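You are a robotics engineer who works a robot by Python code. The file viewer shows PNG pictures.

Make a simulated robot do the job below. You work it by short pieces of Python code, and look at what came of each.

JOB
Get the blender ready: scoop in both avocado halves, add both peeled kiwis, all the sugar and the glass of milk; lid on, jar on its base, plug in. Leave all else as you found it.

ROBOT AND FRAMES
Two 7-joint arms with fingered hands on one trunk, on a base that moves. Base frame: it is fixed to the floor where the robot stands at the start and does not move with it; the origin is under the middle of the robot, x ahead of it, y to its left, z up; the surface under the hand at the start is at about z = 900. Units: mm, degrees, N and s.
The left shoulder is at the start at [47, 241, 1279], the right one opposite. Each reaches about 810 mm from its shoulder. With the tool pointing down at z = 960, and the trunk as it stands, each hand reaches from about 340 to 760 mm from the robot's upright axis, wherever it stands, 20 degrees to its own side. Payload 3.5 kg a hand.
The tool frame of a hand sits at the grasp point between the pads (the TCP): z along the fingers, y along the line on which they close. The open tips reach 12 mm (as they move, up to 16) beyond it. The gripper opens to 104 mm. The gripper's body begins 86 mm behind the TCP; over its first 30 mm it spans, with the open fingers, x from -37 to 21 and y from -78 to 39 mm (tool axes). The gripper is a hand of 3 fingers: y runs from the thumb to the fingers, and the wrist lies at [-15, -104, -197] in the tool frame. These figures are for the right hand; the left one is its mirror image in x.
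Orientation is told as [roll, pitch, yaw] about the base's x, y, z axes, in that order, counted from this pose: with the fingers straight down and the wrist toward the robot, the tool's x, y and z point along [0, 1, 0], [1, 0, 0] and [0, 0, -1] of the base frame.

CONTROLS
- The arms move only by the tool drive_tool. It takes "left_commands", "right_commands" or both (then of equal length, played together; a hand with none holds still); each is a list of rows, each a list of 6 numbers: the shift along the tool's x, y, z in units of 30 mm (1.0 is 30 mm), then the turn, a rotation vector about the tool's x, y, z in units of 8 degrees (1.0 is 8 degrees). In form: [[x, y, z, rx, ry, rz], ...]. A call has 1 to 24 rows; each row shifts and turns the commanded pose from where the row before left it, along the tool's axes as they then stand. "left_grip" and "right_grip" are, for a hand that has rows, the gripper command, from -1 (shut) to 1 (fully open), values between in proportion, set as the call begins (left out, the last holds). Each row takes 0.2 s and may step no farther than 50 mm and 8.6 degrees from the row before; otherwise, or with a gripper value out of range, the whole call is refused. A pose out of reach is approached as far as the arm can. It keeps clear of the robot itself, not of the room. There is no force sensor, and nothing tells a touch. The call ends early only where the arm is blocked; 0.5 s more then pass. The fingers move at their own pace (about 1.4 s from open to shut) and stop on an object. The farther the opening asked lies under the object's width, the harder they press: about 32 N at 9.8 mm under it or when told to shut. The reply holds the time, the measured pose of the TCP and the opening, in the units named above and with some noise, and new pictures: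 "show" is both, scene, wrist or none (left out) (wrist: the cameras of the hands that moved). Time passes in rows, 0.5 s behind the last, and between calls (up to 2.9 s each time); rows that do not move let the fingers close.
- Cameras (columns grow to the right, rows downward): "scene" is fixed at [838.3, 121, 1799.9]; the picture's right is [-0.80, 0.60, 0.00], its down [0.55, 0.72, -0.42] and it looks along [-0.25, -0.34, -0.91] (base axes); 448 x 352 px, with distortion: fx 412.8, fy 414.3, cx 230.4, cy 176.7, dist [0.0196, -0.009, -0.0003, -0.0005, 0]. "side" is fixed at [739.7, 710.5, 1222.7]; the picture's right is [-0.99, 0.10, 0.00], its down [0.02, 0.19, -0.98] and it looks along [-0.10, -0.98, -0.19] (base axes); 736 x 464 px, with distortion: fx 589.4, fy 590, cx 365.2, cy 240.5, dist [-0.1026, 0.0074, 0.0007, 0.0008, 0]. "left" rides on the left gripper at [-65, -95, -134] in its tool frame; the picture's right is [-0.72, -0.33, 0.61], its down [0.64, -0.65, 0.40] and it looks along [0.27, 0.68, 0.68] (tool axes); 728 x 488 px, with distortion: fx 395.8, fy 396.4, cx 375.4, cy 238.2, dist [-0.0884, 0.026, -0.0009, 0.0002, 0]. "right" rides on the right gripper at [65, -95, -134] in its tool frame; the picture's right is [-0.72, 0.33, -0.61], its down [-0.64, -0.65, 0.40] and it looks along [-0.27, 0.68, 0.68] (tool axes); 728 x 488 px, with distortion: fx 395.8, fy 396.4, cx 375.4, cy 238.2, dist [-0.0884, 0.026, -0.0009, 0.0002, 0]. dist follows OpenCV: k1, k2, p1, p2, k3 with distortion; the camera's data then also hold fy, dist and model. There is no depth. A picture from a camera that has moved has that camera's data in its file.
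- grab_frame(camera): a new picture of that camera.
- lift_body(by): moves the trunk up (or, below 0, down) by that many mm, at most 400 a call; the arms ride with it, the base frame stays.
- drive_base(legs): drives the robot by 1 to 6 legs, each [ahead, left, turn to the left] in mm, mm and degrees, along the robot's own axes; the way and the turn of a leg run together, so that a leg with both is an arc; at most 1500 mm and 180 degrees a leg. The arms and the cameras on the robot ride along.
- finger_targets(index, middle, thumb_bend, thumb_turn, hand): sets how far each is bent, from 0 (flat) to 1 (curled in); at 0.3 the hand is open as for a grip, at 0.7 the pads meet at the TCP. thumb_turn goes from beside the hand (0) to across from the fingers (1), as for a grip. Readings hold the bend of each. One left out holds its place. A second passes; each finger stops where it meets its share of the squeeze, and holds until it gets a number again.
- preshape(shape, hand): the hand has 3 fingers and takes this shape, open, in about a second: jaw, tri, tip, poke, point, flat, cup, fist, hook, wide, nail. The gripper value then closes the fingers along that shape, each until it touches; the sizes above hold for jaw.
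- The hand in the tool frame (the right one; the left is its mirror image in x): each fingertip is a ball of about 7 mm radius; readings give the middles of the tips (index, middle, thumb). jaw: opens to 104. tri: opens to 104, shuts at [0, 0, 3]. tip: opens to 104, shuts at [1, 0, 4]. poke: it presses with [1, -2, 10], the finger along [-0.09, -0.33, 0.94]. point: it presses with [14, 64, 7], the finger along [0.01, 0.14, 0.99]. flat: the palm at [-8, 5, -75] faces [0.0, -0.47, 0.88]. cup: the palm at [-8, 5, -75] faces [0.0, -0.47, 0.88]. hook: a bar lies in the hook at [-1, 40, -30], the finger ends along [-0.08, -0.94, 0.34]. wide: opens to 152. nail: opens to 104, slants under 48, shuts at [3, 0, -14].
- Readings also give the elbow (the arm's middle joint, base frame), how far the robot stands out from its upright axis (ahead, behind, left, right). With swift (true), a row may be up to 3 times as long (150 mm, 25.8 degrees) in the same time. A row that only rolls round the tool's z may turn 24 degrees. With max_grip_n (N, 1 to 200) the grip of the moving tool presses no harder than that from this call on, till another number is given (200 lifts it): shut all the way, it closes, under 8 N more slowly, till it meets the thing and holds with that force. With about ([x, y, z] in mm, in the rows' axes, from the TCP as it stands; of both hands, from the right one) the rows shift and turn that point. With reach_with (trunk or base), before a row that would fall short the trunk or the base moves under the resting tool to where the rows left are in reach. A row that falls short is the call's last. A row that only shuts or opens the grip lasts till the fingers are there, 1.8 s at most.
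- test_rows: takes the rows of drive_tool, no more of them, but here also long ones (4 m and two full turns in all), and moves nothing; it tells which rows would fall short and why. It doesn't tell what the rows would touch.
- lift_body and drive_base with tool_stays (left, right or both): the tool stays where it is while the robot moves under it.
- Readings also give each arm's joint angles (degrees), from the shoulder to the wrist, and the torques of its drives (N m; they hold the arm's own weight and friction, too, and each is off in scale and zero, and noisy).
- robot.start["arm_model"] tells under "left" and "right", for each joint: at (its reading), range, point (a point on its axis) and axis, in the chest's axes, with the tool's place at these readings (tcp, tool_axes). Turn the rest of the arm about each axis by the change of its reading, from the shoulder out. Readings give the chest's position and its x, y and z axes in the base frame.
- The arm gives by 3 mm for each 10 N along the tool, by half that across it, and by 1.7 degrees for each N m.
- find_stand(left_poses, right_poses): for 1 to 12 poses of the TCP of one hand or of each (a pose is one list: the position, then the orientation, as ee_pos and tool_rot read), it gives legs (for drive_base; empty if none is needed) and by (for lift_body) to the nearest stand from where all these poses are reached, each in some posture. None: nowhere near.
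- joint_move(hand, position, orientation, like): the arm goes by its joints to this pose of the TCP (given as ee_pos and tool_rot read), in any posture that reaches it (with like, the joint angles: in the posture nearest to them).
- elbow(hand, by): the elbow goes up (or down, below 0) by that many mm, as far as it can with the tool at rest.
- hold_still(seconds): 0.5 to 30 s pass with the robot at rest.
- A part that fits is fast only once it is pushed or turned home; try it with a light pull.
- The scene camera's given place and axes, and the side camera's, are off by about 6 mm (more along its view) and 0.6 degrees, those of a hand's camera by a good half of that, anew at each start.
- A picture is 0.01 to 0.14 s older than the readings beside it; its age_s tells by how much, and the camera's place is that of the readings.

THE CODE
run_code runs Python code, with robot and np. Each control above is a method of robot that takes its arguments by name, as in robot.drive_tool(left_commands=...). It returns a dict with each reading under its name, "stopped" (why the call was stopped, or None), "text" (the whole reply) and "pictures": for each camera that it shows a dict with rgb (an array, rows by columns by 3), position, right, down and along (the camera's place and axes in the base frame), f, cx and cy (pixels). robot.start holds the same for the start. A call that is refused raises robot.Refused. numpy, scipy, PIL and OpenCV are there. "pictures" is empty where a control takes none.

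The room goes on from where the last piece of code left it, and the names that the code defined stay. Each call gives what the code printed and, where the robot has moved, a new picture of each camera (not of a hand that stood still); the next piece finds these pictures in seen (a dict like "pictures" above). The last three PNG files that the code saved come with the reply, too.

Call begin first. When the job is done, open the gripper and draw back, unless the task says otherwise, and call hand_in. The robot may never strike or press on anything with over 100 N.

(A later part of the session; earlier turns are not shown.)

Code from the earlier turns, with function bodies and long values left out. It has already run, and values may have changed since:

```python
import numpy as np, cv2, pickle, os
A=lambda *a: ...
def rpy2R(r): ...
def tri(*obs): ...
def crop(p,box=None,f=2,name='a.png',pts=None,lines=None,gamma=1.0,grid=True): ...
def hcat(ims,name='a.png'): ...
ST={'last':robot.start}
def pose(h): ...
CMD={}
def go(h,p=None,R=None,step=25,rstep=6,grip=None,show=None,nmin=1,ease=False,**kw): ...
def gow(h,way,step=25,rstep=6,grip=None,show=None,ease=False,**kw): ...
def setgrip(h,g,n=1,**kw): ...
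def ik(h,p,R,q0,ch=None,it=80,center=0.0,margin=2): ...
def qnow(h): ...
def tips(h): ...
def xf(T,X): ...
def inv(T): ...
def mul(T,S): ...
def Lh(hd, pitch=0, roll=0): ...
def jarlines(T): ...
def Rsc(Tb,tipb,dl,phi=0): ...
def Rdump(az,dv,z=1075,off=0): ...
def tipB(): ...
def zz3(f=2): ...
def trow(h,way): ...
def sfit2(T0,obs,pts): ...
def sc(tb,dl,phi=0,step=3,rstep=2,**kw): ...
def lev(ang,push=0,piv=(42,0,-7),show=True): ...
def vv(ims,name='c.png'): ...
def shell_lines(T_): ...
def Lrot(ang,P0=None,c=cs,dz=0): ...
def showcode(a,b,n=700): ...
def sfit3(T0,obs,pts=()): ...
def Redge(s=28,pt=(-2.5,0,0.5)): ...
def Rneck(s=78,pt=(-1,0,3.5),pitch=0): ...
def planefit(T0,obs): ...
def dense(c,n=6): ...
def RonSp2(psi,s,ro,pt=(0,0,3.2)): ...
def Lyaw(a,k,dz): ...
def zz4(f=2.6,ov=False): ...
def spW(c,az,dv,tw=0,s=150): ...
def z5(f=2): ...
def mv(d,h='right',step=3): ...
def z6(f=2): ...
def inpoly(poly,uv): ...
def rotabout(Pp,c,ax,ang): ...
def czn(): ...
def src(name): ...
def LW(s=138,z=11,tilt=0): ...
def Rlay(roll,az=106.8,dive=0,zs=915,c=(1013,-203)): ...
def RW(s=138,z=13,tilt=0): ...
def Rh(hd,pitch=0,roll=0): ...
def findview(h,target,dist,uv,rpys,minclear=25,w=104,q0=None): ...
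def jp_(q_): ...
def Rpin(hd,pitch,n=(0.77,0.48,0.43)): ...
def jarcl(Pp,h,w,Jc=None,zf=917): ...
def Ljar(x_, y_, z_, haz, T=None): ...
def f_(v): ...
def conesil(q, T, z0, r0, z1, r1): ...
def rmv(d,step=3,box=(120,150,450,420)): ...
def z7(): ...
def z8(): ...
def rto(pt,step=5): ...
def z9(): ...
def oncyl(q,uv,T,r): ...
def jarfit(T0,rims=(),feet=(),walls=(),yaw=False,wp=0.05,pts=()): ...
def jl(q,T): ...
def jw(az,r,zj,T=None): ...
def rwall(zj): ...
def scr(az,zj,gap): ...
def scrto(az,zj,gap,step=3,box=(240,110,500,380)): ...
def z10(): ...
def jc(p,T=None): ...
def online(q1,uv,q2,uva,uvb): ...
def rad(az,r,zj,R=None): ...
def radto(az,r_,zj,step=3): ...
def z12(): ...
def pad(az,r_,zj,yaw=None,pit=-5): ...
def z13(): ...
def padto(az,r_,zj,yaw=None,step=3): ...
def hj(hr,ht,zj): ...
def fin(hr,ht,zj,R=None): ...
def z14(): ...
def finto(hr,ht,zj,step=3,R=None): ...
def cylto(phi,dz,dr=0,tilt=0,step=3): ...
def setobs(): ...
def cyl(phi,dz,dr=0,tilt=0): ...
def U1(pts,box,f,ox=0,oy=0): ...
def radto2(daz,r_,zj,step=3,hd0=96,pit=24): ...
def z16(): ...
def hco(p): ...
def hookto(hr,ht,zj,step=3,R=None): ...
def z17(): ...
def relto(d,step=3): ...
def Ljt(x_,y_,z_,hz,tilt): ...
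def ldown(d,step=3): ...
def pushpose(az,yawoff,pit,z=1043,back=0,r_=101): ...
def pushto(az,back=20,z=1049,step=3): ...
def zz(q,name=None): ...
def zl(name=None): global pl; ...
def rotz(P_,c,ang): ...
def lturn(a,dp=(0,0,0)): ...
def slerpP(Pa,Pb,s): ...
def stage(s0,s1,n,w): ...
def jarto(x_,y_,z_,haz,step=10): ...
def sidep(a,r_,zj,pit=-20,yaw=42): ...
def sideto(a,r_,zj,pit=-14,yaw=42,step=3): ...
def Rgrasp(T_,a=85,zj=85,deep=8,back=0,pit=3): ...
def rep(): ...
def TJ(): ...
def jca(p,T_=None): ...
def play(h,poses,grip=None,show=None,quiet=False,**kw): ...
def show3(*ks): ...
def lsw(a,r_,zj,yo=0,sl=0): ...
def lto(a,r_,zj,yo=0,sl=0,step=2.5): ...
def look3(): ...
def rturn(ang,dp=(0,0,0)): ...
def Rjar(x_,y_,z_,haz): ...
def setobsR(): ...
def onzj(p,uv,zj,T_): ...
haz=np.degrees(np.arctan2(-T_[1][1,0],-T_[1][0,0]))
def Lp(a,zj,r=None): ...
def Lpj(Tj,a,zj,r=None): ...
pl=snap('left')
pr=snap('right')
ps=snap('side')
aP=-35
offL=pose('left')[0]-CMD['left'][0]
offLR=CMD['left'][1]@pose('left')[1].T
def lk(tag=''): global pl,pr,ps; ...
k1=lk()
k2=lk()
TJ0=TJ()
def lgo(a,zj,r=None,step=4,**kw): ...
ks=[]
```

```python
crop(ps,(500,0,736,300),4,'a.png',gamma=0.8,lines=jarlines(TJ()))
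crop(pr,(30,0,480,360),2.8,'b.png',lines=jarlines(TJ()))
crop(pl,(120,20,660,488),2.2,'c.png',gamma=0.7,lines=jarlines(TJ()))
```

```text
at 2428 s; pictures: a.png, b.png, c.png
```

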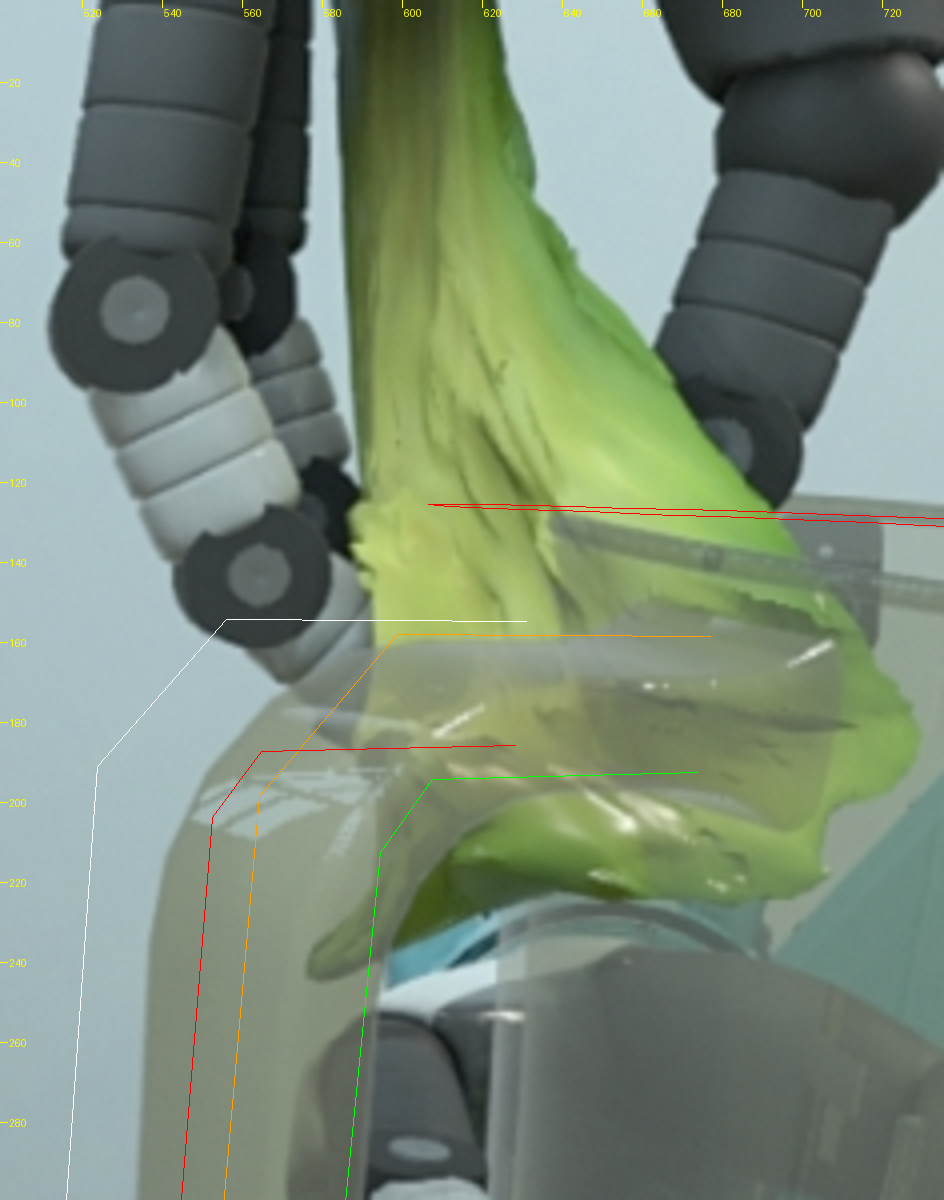

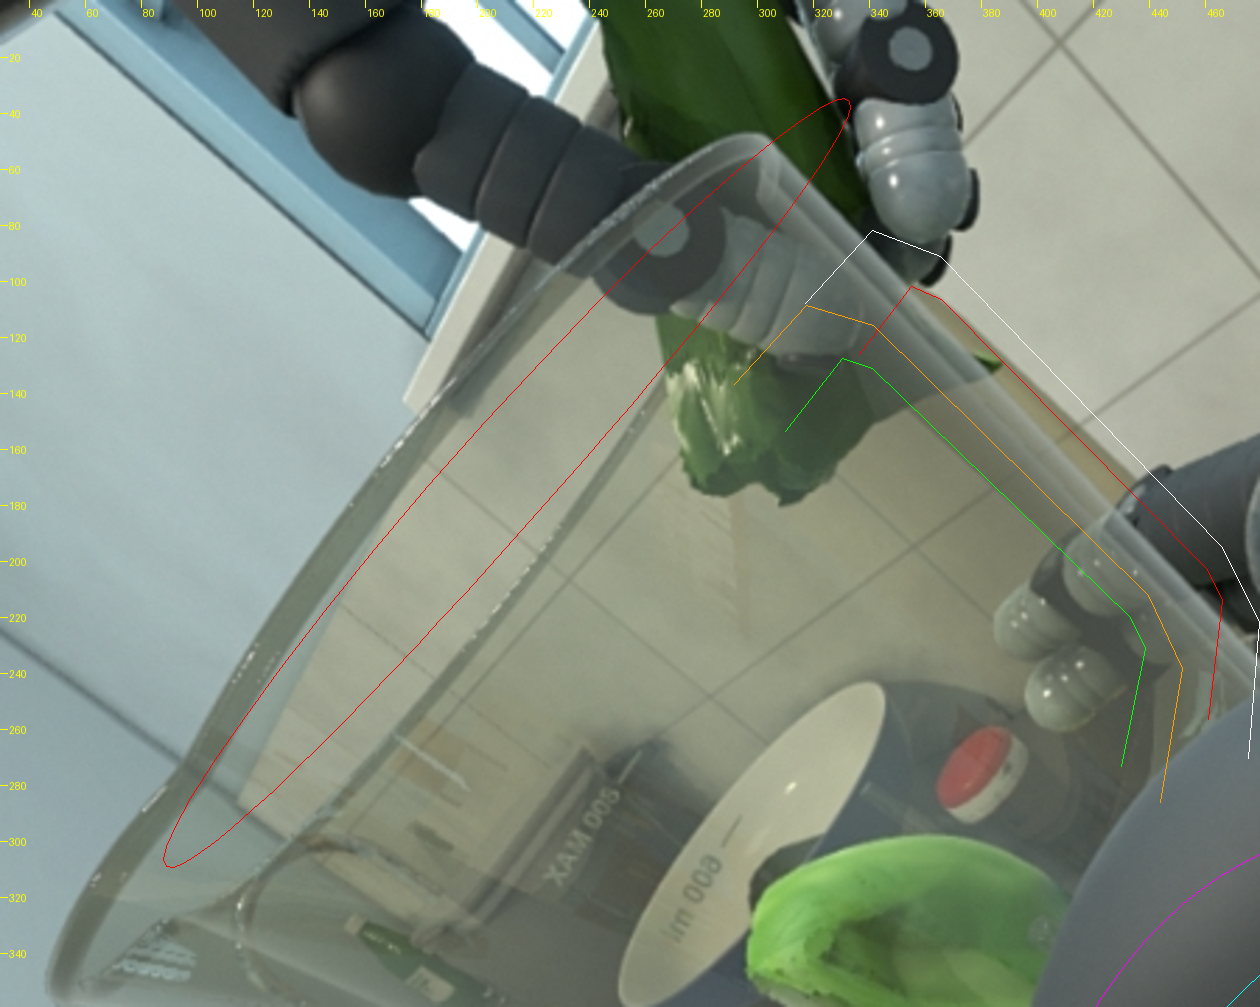

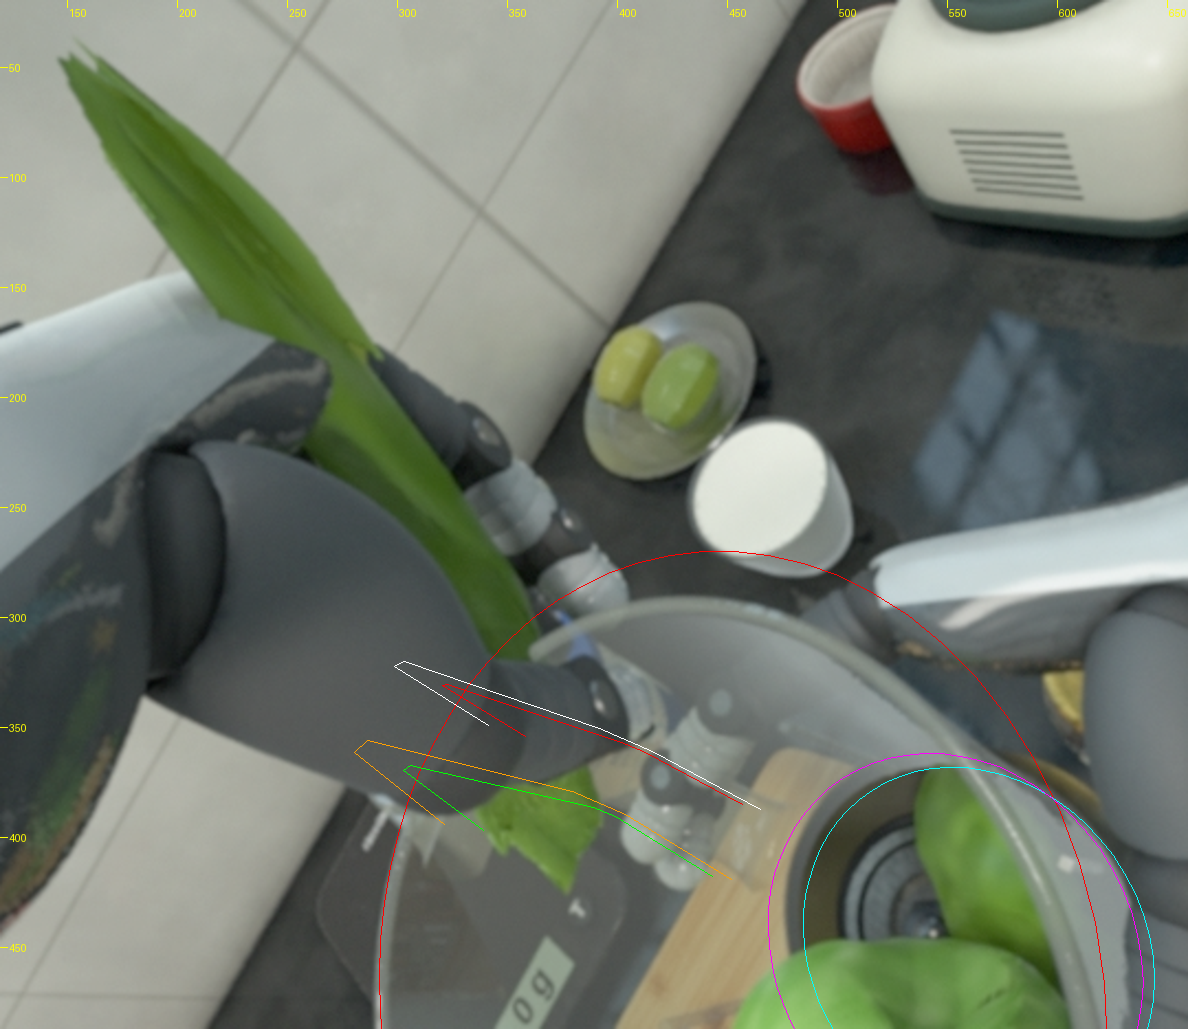

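```python
ra=U1([(535,650),(600,612),(700,596),(800,612),(900,675),(1000,790),(1070,920),(378,900),(376,1000)],(120,20,660,488),2.2)
rb=U1([(750,132),(690,160),(600,228),(500,332),(400,448),(300,582),(220,700),(640,420),(550,535),(450,665),(350,780),(260,868)],(30,0,480,360),2.8)
rc=U1([(555,518),(700,550),(850,575),(940,585),(800,495),(940,505)],(500,0,736,300),4)
wb=U1([(775,140),(900,290),(1050,460),(1200,630)],(30,0,480,360),2.8)
wc=U1([(500,950),(490,1190)],(500,0,736,300),4)
Tn=jarfit(TJ(),rims=[(pl,ra),(pr,rb),(ps,rc)],walls=[(pr,wb),(ps,wc)],wp=0.02)
print(Tn)
bs_=(500,0,736,300); br_=(30,0,480,360); bl_=(120,20,660,488)
for nm,a_,b_ in [('outer tip',(308,968),(1002,365)),('inner low',(825,875),(782,503)),('inner mid',(918,735),(690,480))]:
    pt,res=tri((ps,U1([a_],bs_,4)[0]),(pr,U1([b_],br_,2.8)[0])); print(nm,pt,res,jca(pt,Tn))
pt,res=tri((pl,U1([(568,893)],bl_,2.2)[0]),(pr,U1([(782,503)],br_,2.8)[0])); print(pt,res,jca(pt,Tn))
pt,res=tri((pl,U1([(568,893)],bl_,2.2)[0]),(pr,U1([(700,490)],br_,2.8)[0])); print(pt,res,jca(pt,Tn))
print([jca(t,Tn) for t in tips('left')],[jca(t,Tn) for t in tips('right')],ST['last']['right_fingertips'])
hcat([crop(ps,(500,0,736,464),2,None,gamma=0.8,lines=jarlines(Tn)),crop(pr,(30,0,620,488),1.9,None,lines=jarlines(Tn))],'a.png')
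crop(pl,(220,200,700,488),2.2,'c.png',gamma=0.7,lines=jarlines(Tn))
```

```text
[-5.1  2.3 -0.6 -5.1 -0.2] rms 3.59
(array([ 553.7 ,  491.91, 1042.5 ]), array([[-0.97,  0.25, -0.01],
       [-0.25, -0.96,  0.1 ],
       [ 0.01,  0.1 ,  1.  ]]))
outer tip [ 636.28  502.48 1173.07] [1.2, 1.2] a -16 r 85 zj 130
inner low [ 603.25  533.69 1185.87] [0.7, 0.7] a 14 r 59 zj 146
inner mid [ 603.35  545.89 1199.87] [0.8, 0.8] a 22 r 65 zj 161
[ 592.09  521.56 1186.68] [2.6, 2.6] a 7 r 44 zj 146
[ 582.69  516.92 1198.76] [0.3, 0.3] a 3 r 33 zj 157
['a -43 r 73 zj 159', 'a -30 r 74 zj 158', 'a -41 r 49 zj 162'] ['a 3 r 62 zj 96', 'a 8 r 59 zj 81', 'a 163 r 55 zj 88'] [[5.5, 61.0, 0.3], [-9.8, 57.1, 4.0], [-4.8, -54.9, 1.5]]
at 2428 s; pictures: a.png, c.png
```

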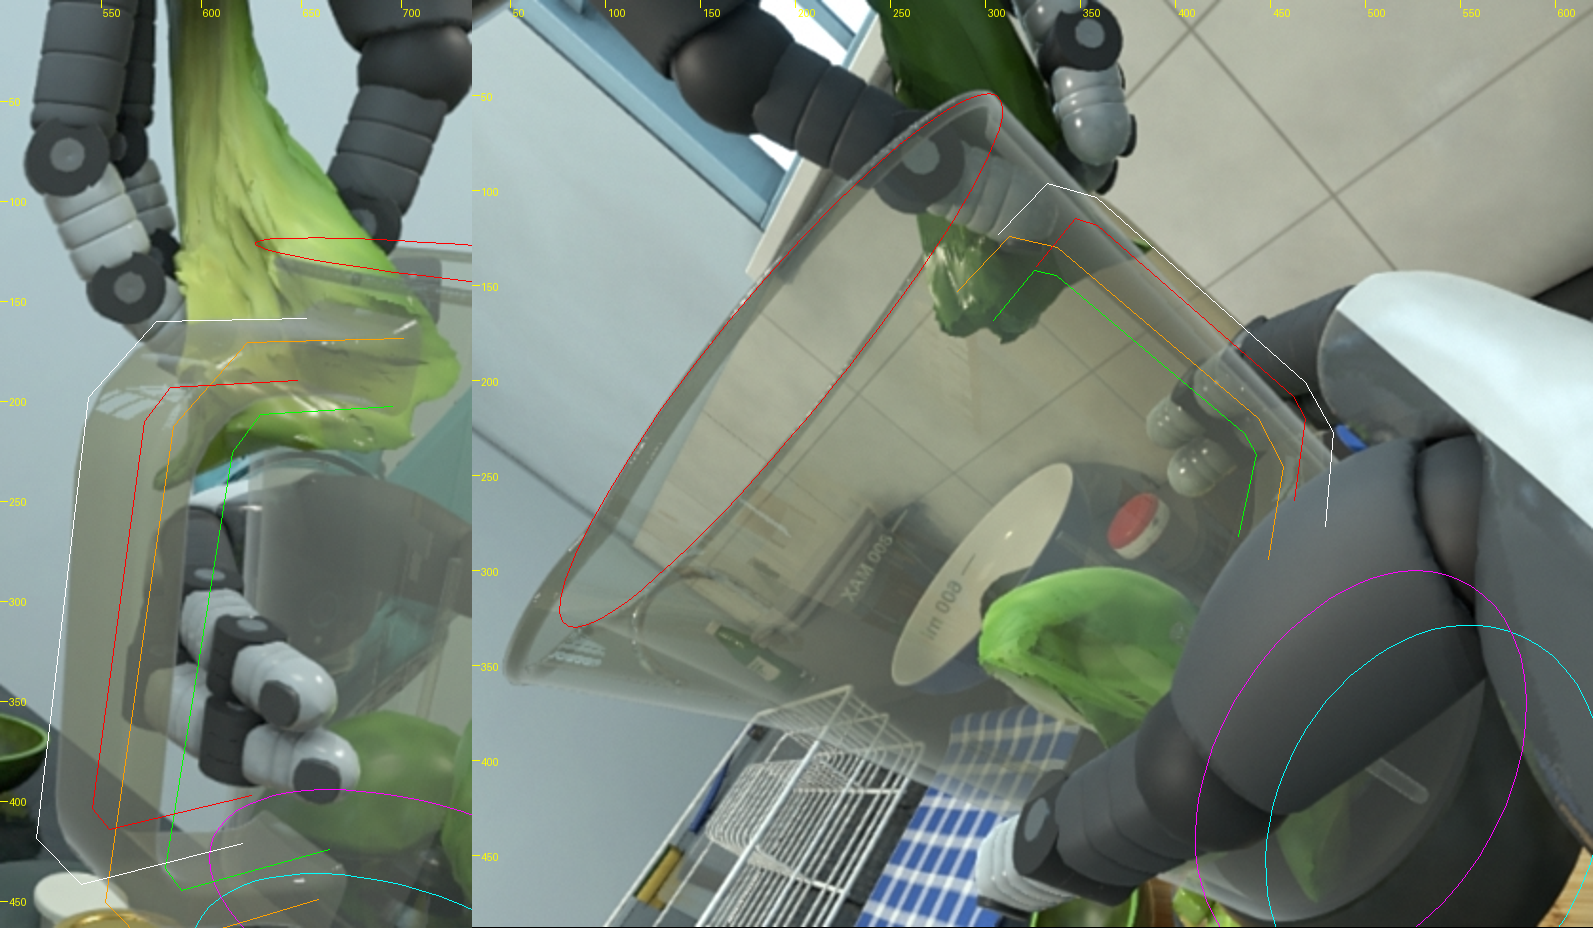

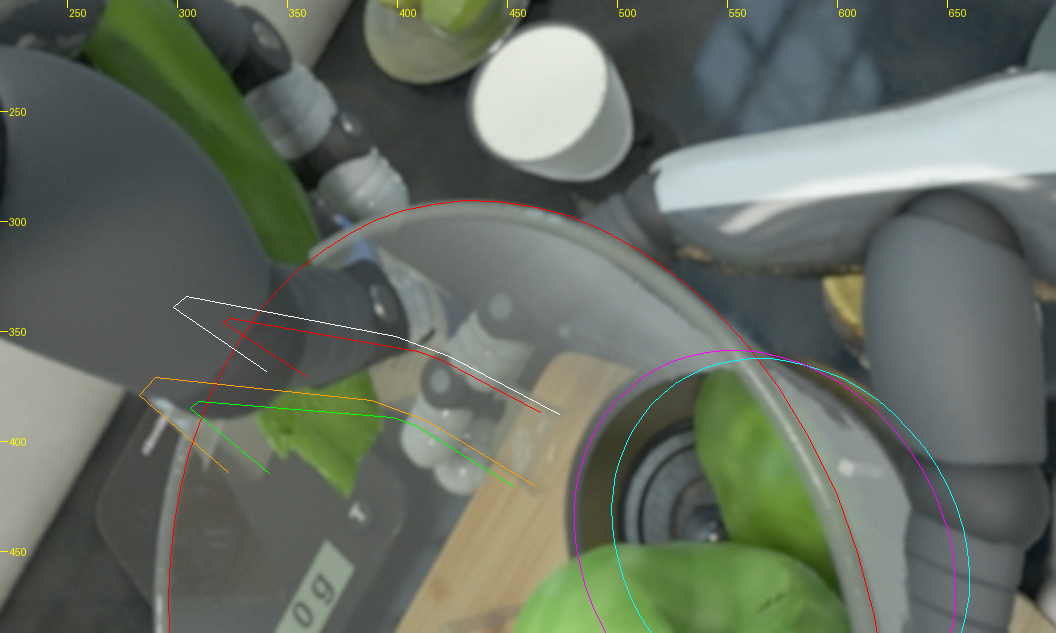

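```python
setgrip('left',22/52-1,2,max_grip_n=25)
TJ0=Tn
pc,Rc=CMD['left']
go('left',pc+Rc@A(-8,0,0),None,step=3,quiet=True); k1=lk()
go('left',pc+Rc@A(-18,-6,-6),None,step=4,quiet=True); k2=lk()
show3(k1,k2)
```

```text
left at [ 607.9  481.4 1208.6] [ -0.4   0.2 -19.4] w 22.8 err [ 0.65  1.7  -1.46] [0.07 0.2  0.08]
 L [15.03, 2.02, 5.53, -1.25, -0.32, 0.43, -0.01] R [8.51, 2.63, 4.4, 5.79, 0.32, 1.97, 0.27] Ldev [-0.4 -0.8 -2.3] Rdev [-0.3  1.9  1.4] tips ['a -47 r 75 zj 160', 'a -32 r 72 zj 159', 'a -49 r 37 zj 161'] w 21.9
 L [14.63, 2.95, 5.64, -0.97, -0.24, 0.39, 0.0] R [8.8, 2.95, 3.46, 5.77, 0.41, 1.99, 0.23] Ldev [ 1.7 -0.3 -0.8] Rdev [-0.2  1.8  1.3] tips ['a -54 r 73 zj 167', 'a -40 r 70 zj 168', 'a -64 r 37 zj 169'] w 22.3
at 2432 s; pictures: scene, left, side, a.png, b.png, c.png
```

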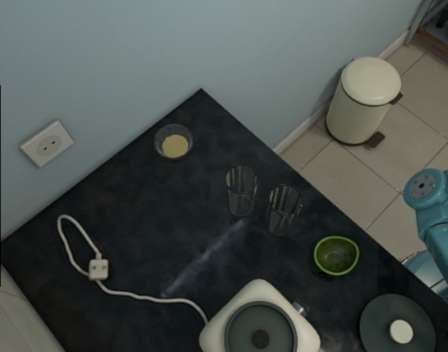

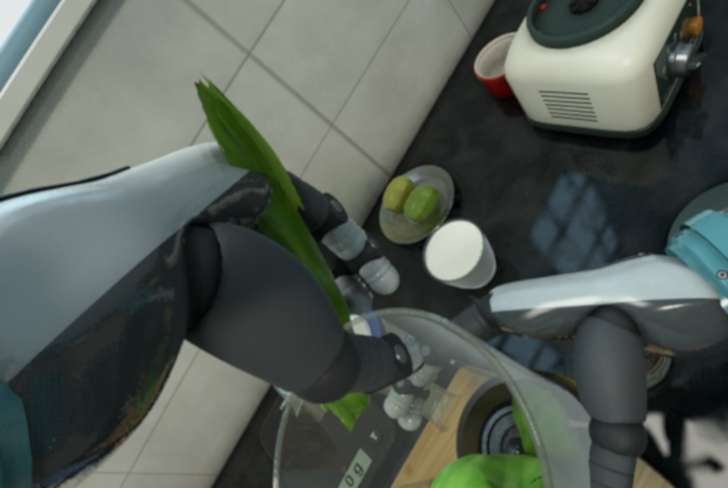

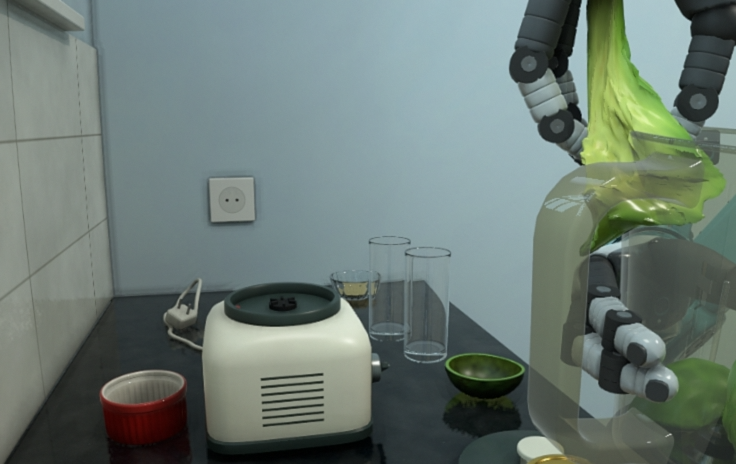

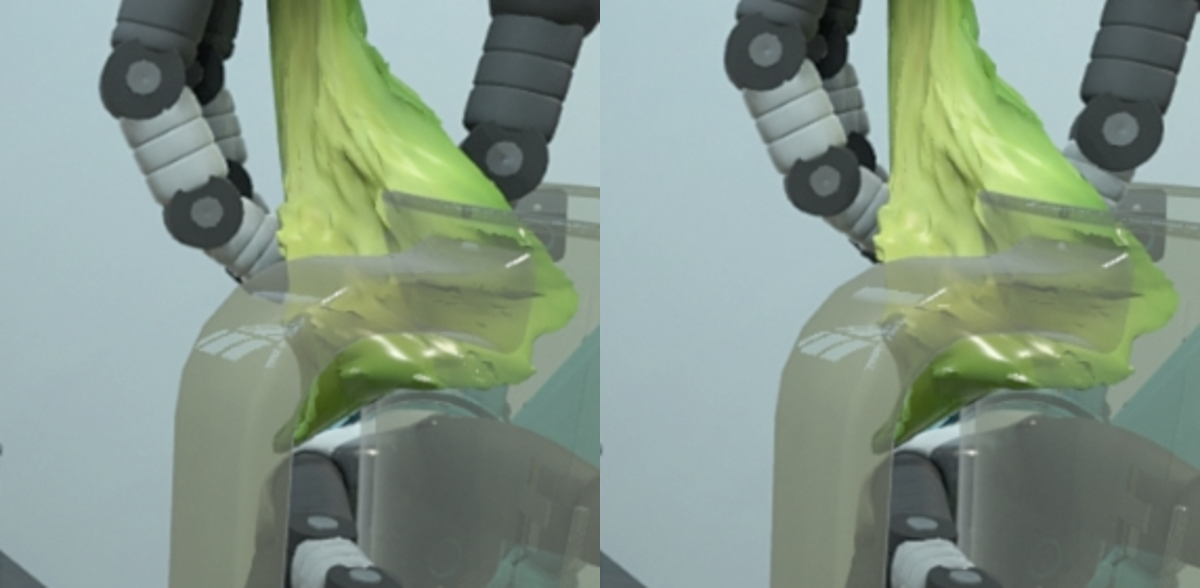

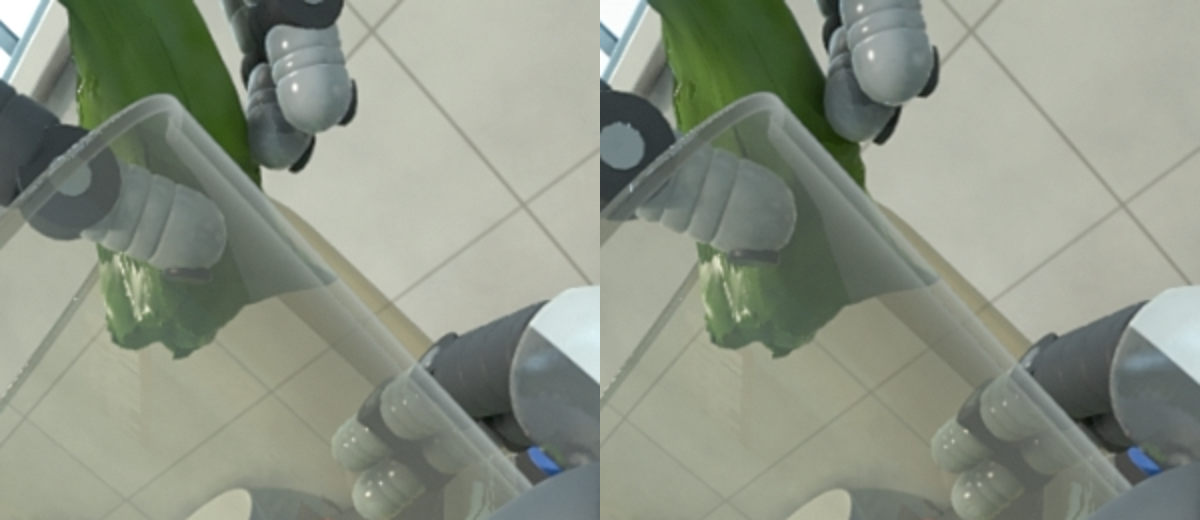

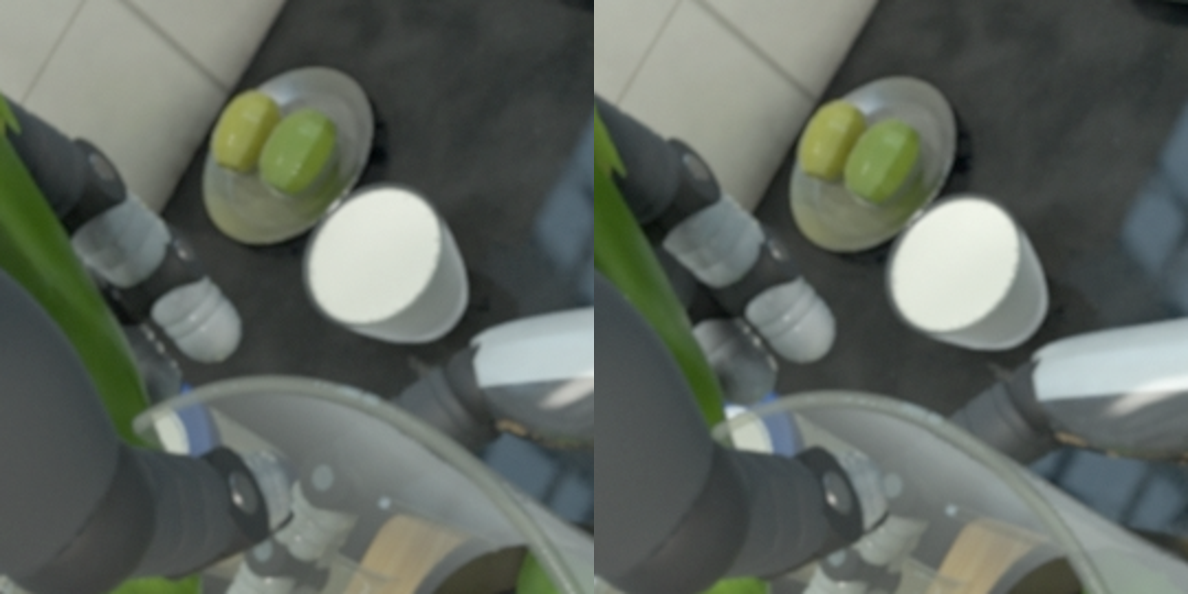

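```python
pc,Rc=CMD['left']
go('left',pc+Rc@A(-6,0,-22),None,step=5,quiet=True); k1=lk()
t_=trow('left',[(pc+Rc@A(-30,-35,-30),Rc)]); print(t_[:80])
go('left',pc+Rc@A(-30,-35,-30),None,step=6,quiet=True); k2=lk()
show3(k1,k2)
```

```text
L [14.28, 3.03, 5.15, -1.6, -0.45, 0.44, -0.1] R [9.21, 3.5, 4.15, 5.36, 0.36, 1.98, 0.25] Ldev [ 0.2  1.8 -1.5] Rdev [-0.2  2.1  1.2] tips ['a -58 r 73 zj 189', 'a -44 r 68 zj 187', 'a -72 r 38 zj 190'] w 21.9
every row is in reach
left fingertips at the last pose, as now bent (base frame)
 L [12.73, 3.16, 5.49, -2.0, -0.26, 0.32, -0.05] R [10.15, 2.75, 4.28, 6.06, 0.34, 2.16, 0.18] Ldev [-0.2 -2.4  0.5] Rdev [-0.4  1.8  1.1] tips ['a -95 r 66 zj 200', 'a -85 r 51 zj 198', 'a -129 r 51 zj 201'] w 22.1
at 2436 s; pictures: scene, left, side, a.png, b.png, c.png
```

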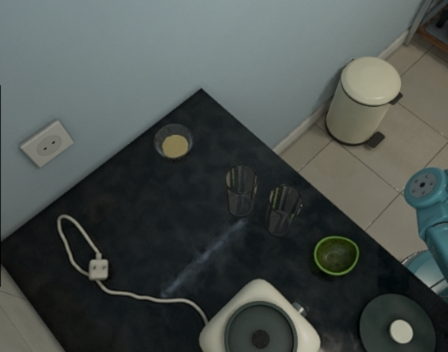

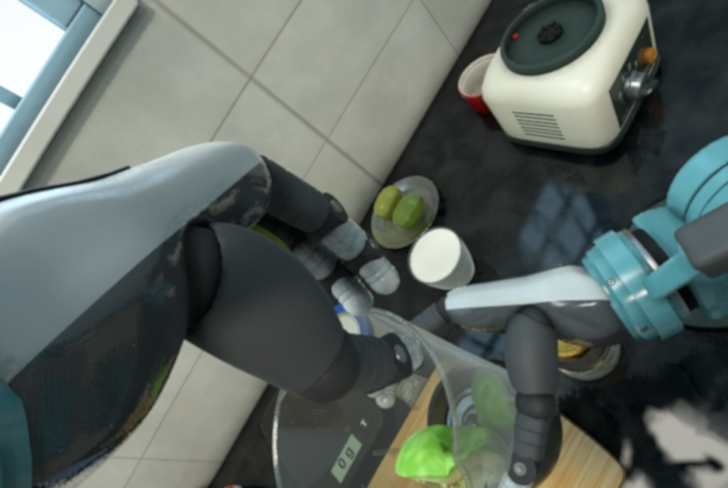

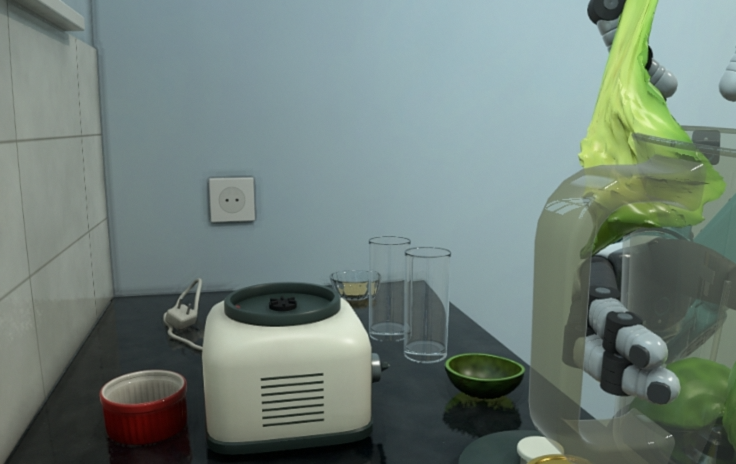

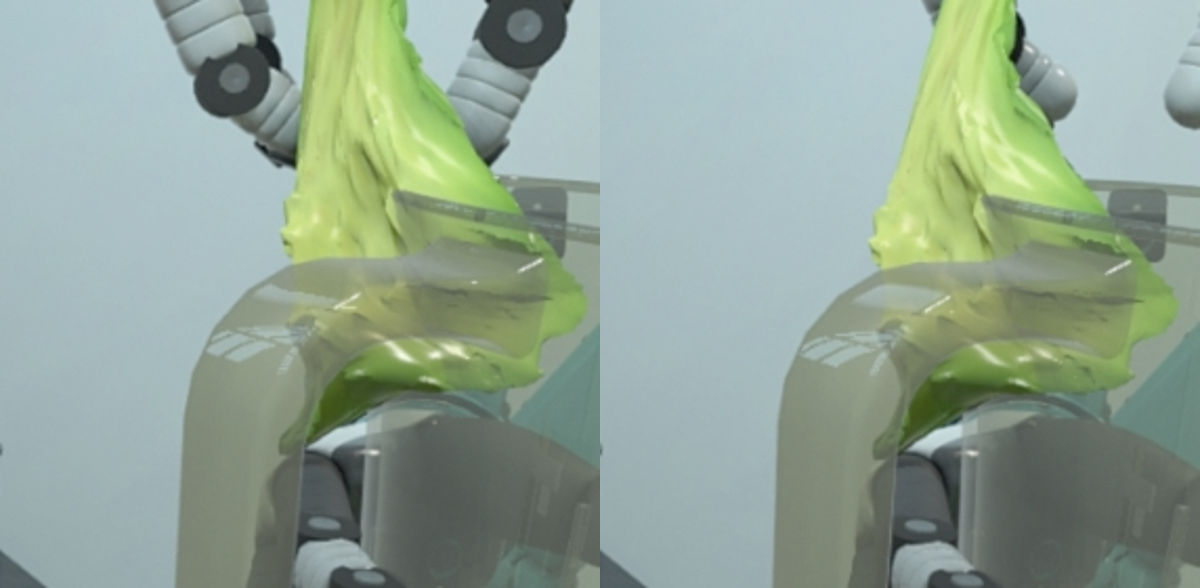

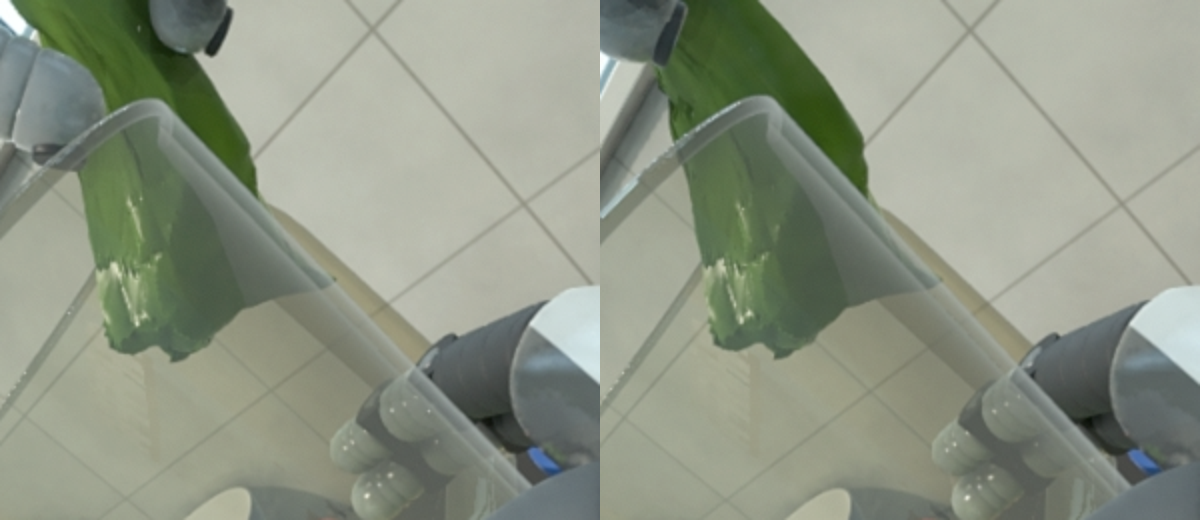

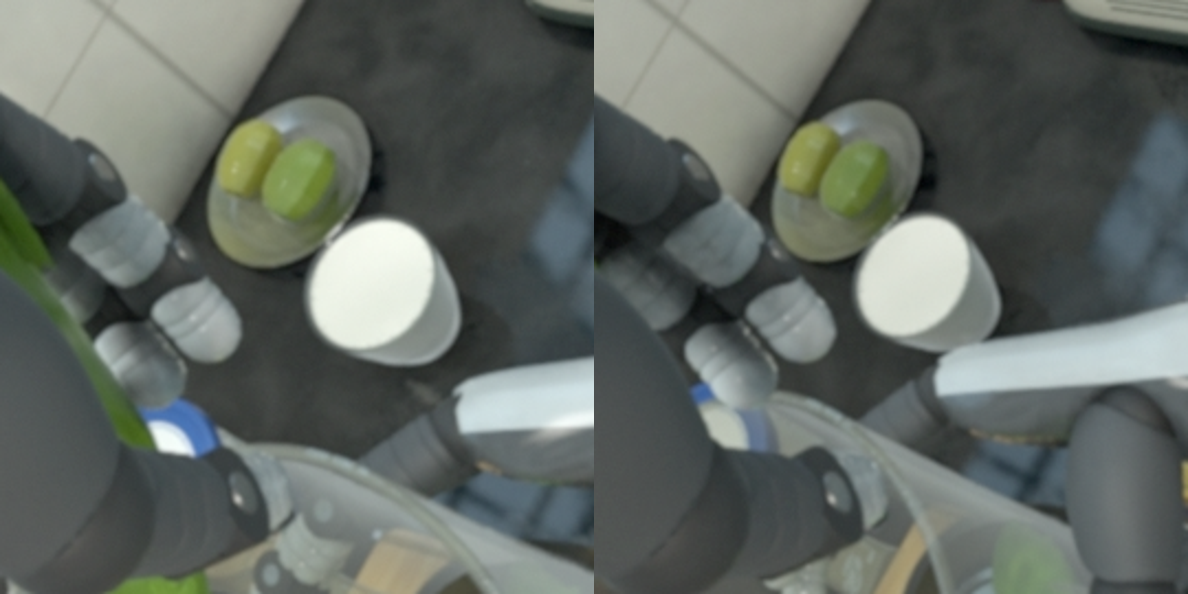

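```python
pc,Rc=CMD['left']
way=[(pc+Rc@A(-5,0,-60),Rc),(pc+Rc@A(0,-90,-80),Rc)]
t_=trow('left',way); print(t_[:200])
assert 'every row' in t_
gow('left',way,step=10); k1=lk()
crop(ps,(436,0,736,464),2.4,'a.png',gamma=0.8)
crop(pr,(30,0,620,488),2,'b.png')
crop(pl,None,1.7,'c.png',gamma=0.75)
print(np.round(qnow('left')))
```

```text
every row is in reach
left fingertips at the last pose, as now bent (base frame): [[483.0, 468.0, 1321.0], [488.0, 484.0, 1321.0], [450.0, 486.0, 1322.0]]
left at [ 467.1  479.5 1325.2] [ -0.3  -0.1 -19.4] w 22.0 err [-0.89  0.59 -1.16] [ 0.07 -0.11  0.08]
 L [10.56, 2.93, 5.55, -3.16, -0.32, 0.32, -0.07] R [9.33, 2.48, 3.89, 6.18, 0.23, 2.18, 0.09] Ldev [-0.8 -0.2 -0. ] Rdev [-0.2  1.8  1.2] tips ['a -171 r 81 zj 279', 'a 178 r 70 zj 278', 'a 173 r 108 zj 280'] w 22.0
[134.   6. -82.  88. 101. -76.  50.]
at 2440 s; pictures: scene, right, left, side, a.png, b.png, c.png
```

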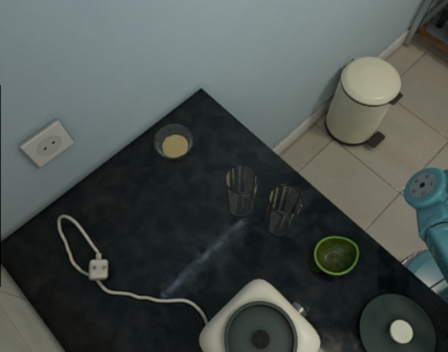

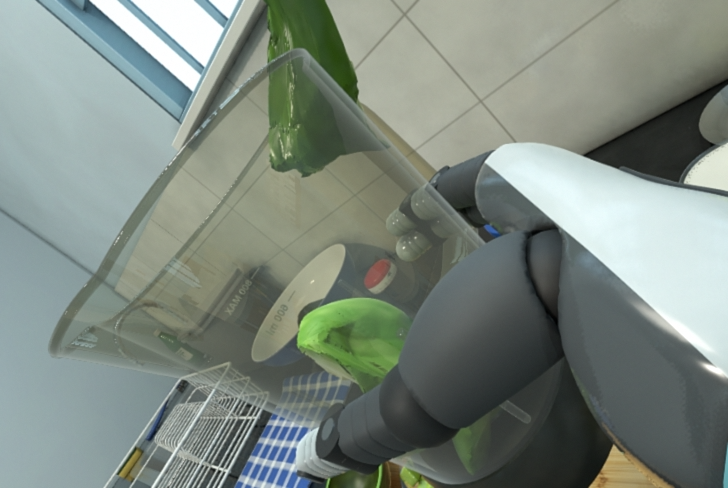

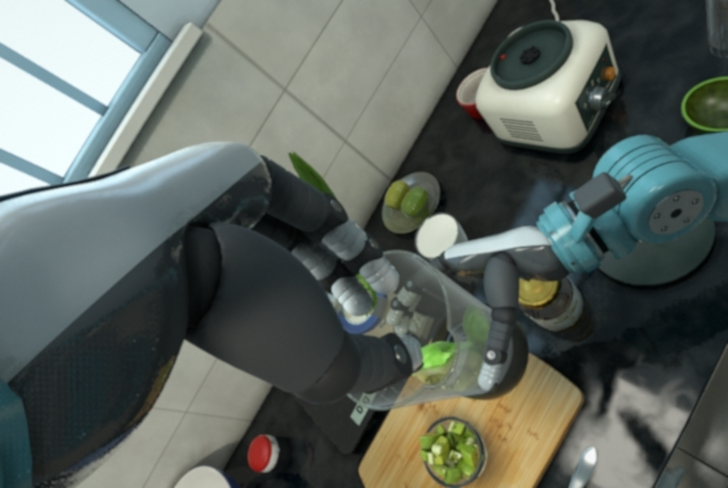

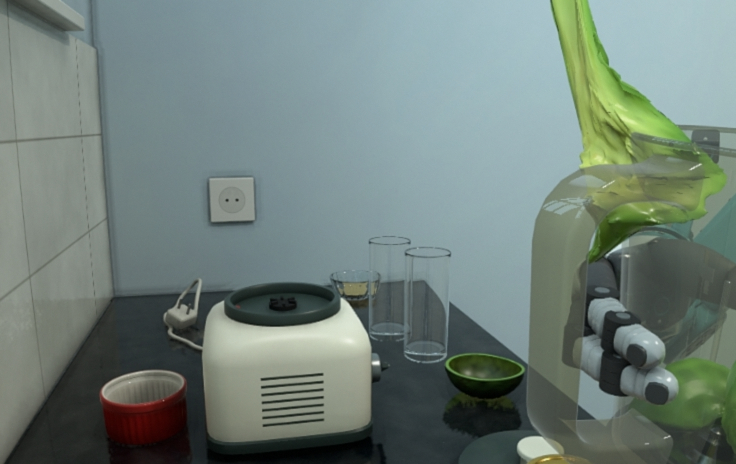

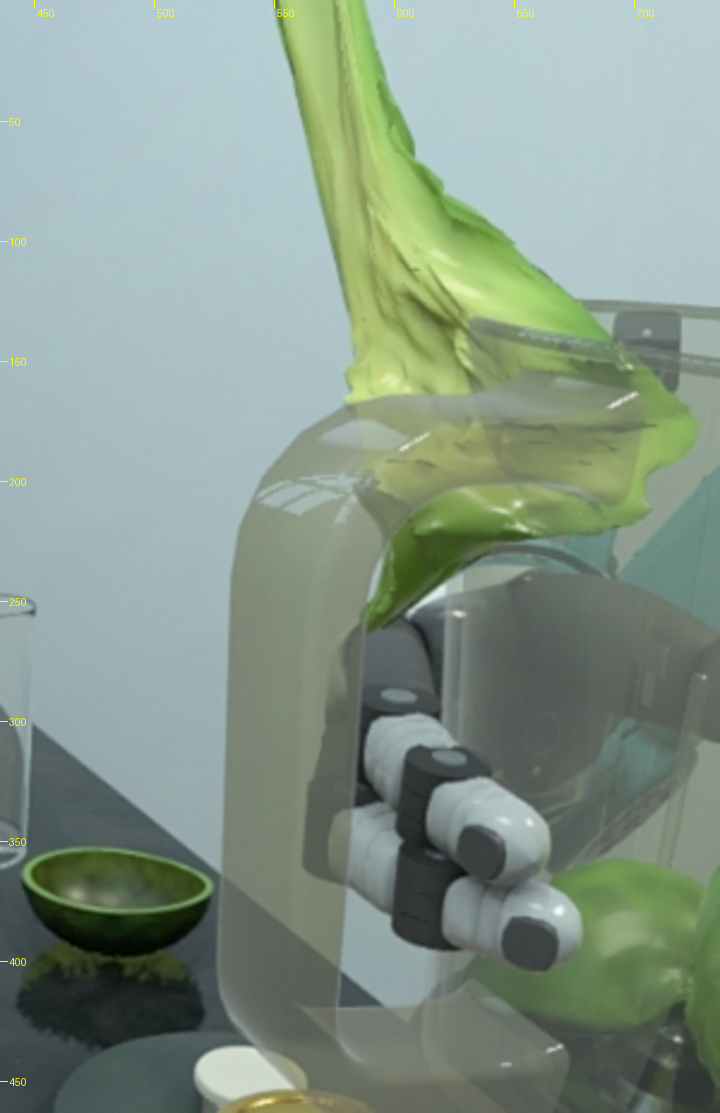

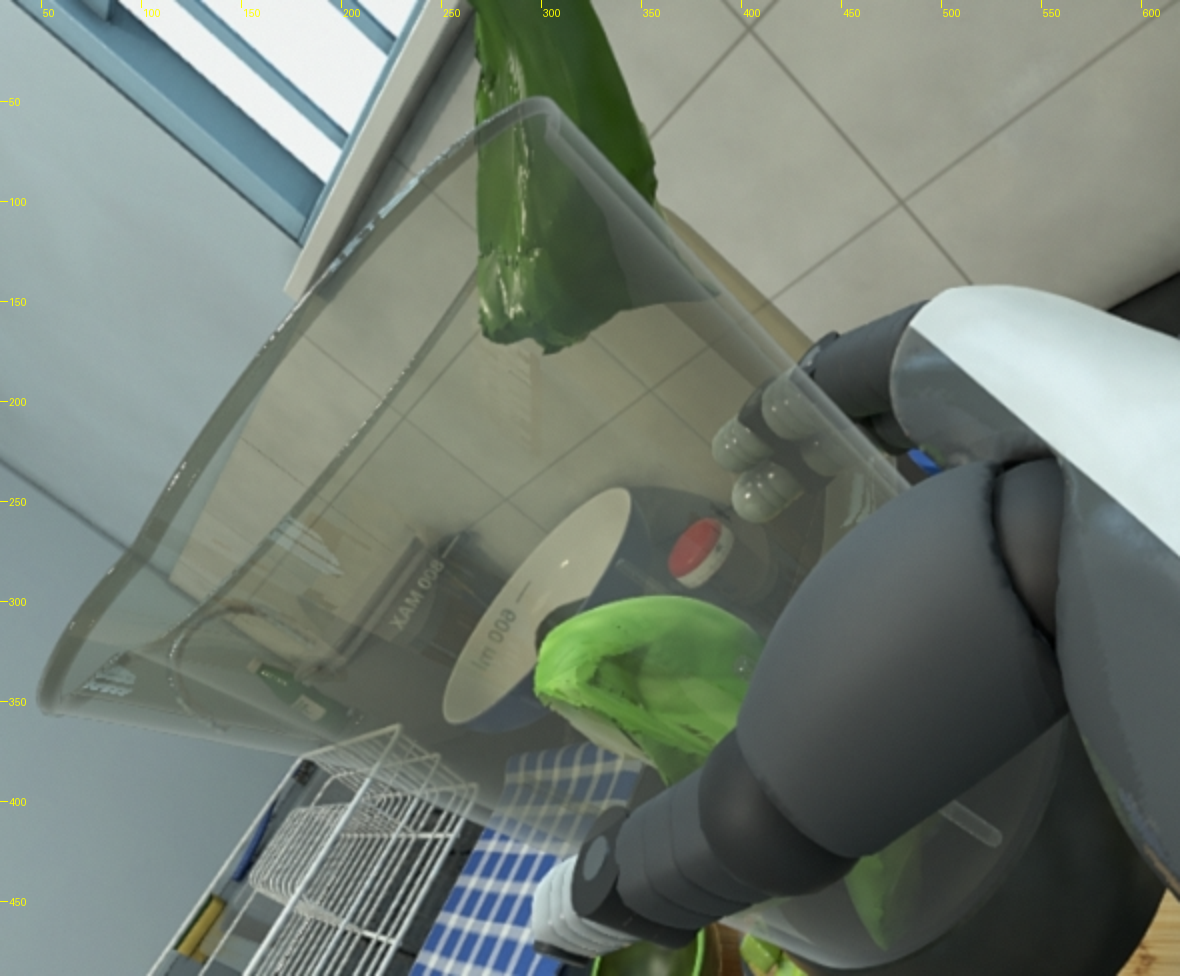

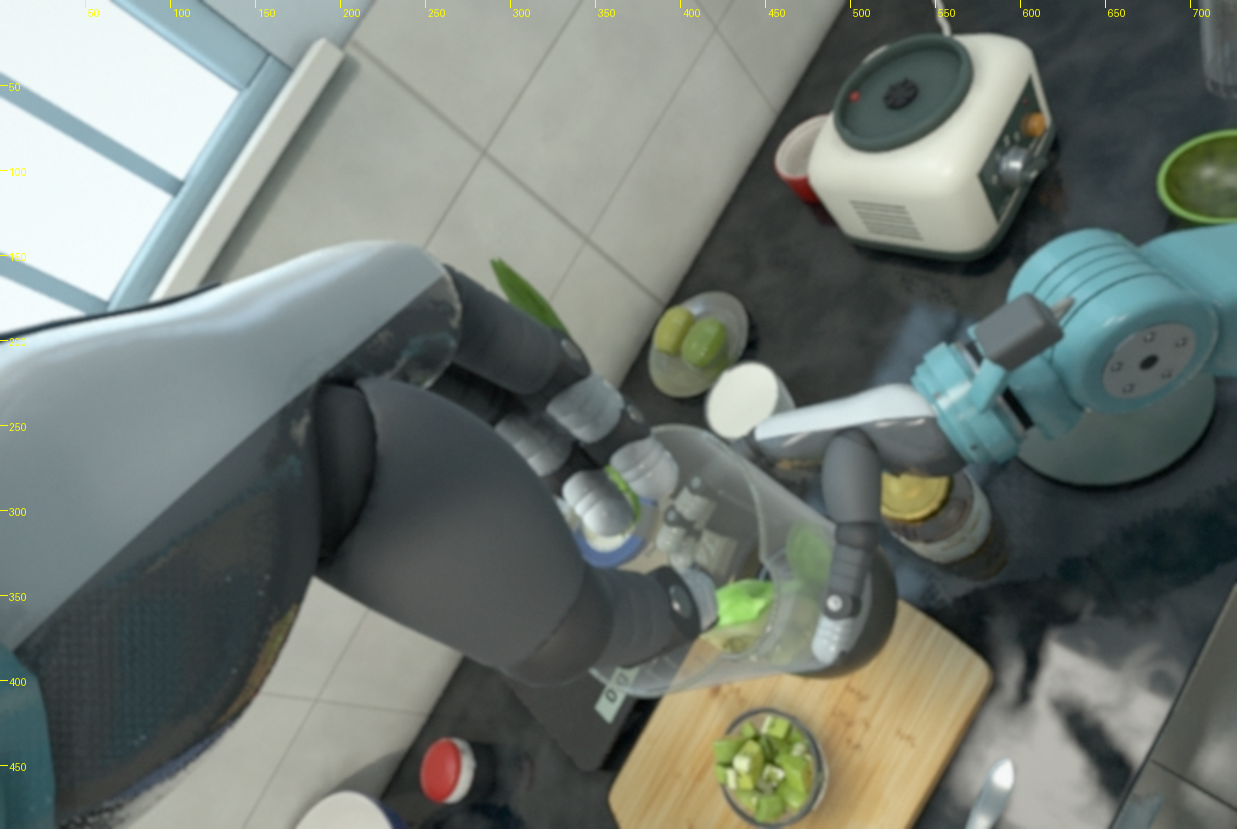

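```python
src('Lh')
JinR=mul(inv(pose('right')),Tn)
def jxy(x_,y_,z_,T_=None):
    T_=TJ() if T_ is None else T_; return xf(T_,A(-x_,-y_,z_))[0]
pP=jxy(58,-16,194); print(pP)
for hd_,pt_ in [(-14,45),(-14,30),(0,45),(-5,35),(-14,60)]:
    R_=Lh(hd_,pt_); way=[(pP-R_[:,2]*70+A(0,0,20),R_),(pP-R_[:,2]*50,R_),(pP,R_),(pP+A(0,0,55),R_)]
    q_,e_=ik('left',pP,R_,qnow('left'),None,it=200)
    print(hd_,pt_,np.round(q_),round(e_,1),trow('left',way)[:230].split('\n')[0])
```

```text
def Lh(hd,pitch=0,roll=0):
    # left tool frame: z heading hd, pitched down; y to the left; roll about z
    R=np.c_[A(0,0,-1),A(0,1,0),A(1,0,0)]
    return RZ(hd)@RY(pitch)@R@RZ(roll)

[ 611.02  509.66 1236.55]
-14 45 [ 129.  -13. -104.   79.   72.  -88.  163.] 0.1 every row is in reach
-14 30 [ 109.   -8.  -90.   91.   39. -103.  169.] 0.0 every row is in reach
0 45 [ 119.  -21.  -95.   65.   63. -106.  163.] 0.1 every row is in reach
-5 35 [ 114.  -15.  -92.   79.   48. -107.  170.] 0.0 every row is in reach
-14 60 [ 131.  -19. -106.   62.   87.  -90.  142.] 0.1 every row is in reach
at 2440 s; pictures: scene, side
```

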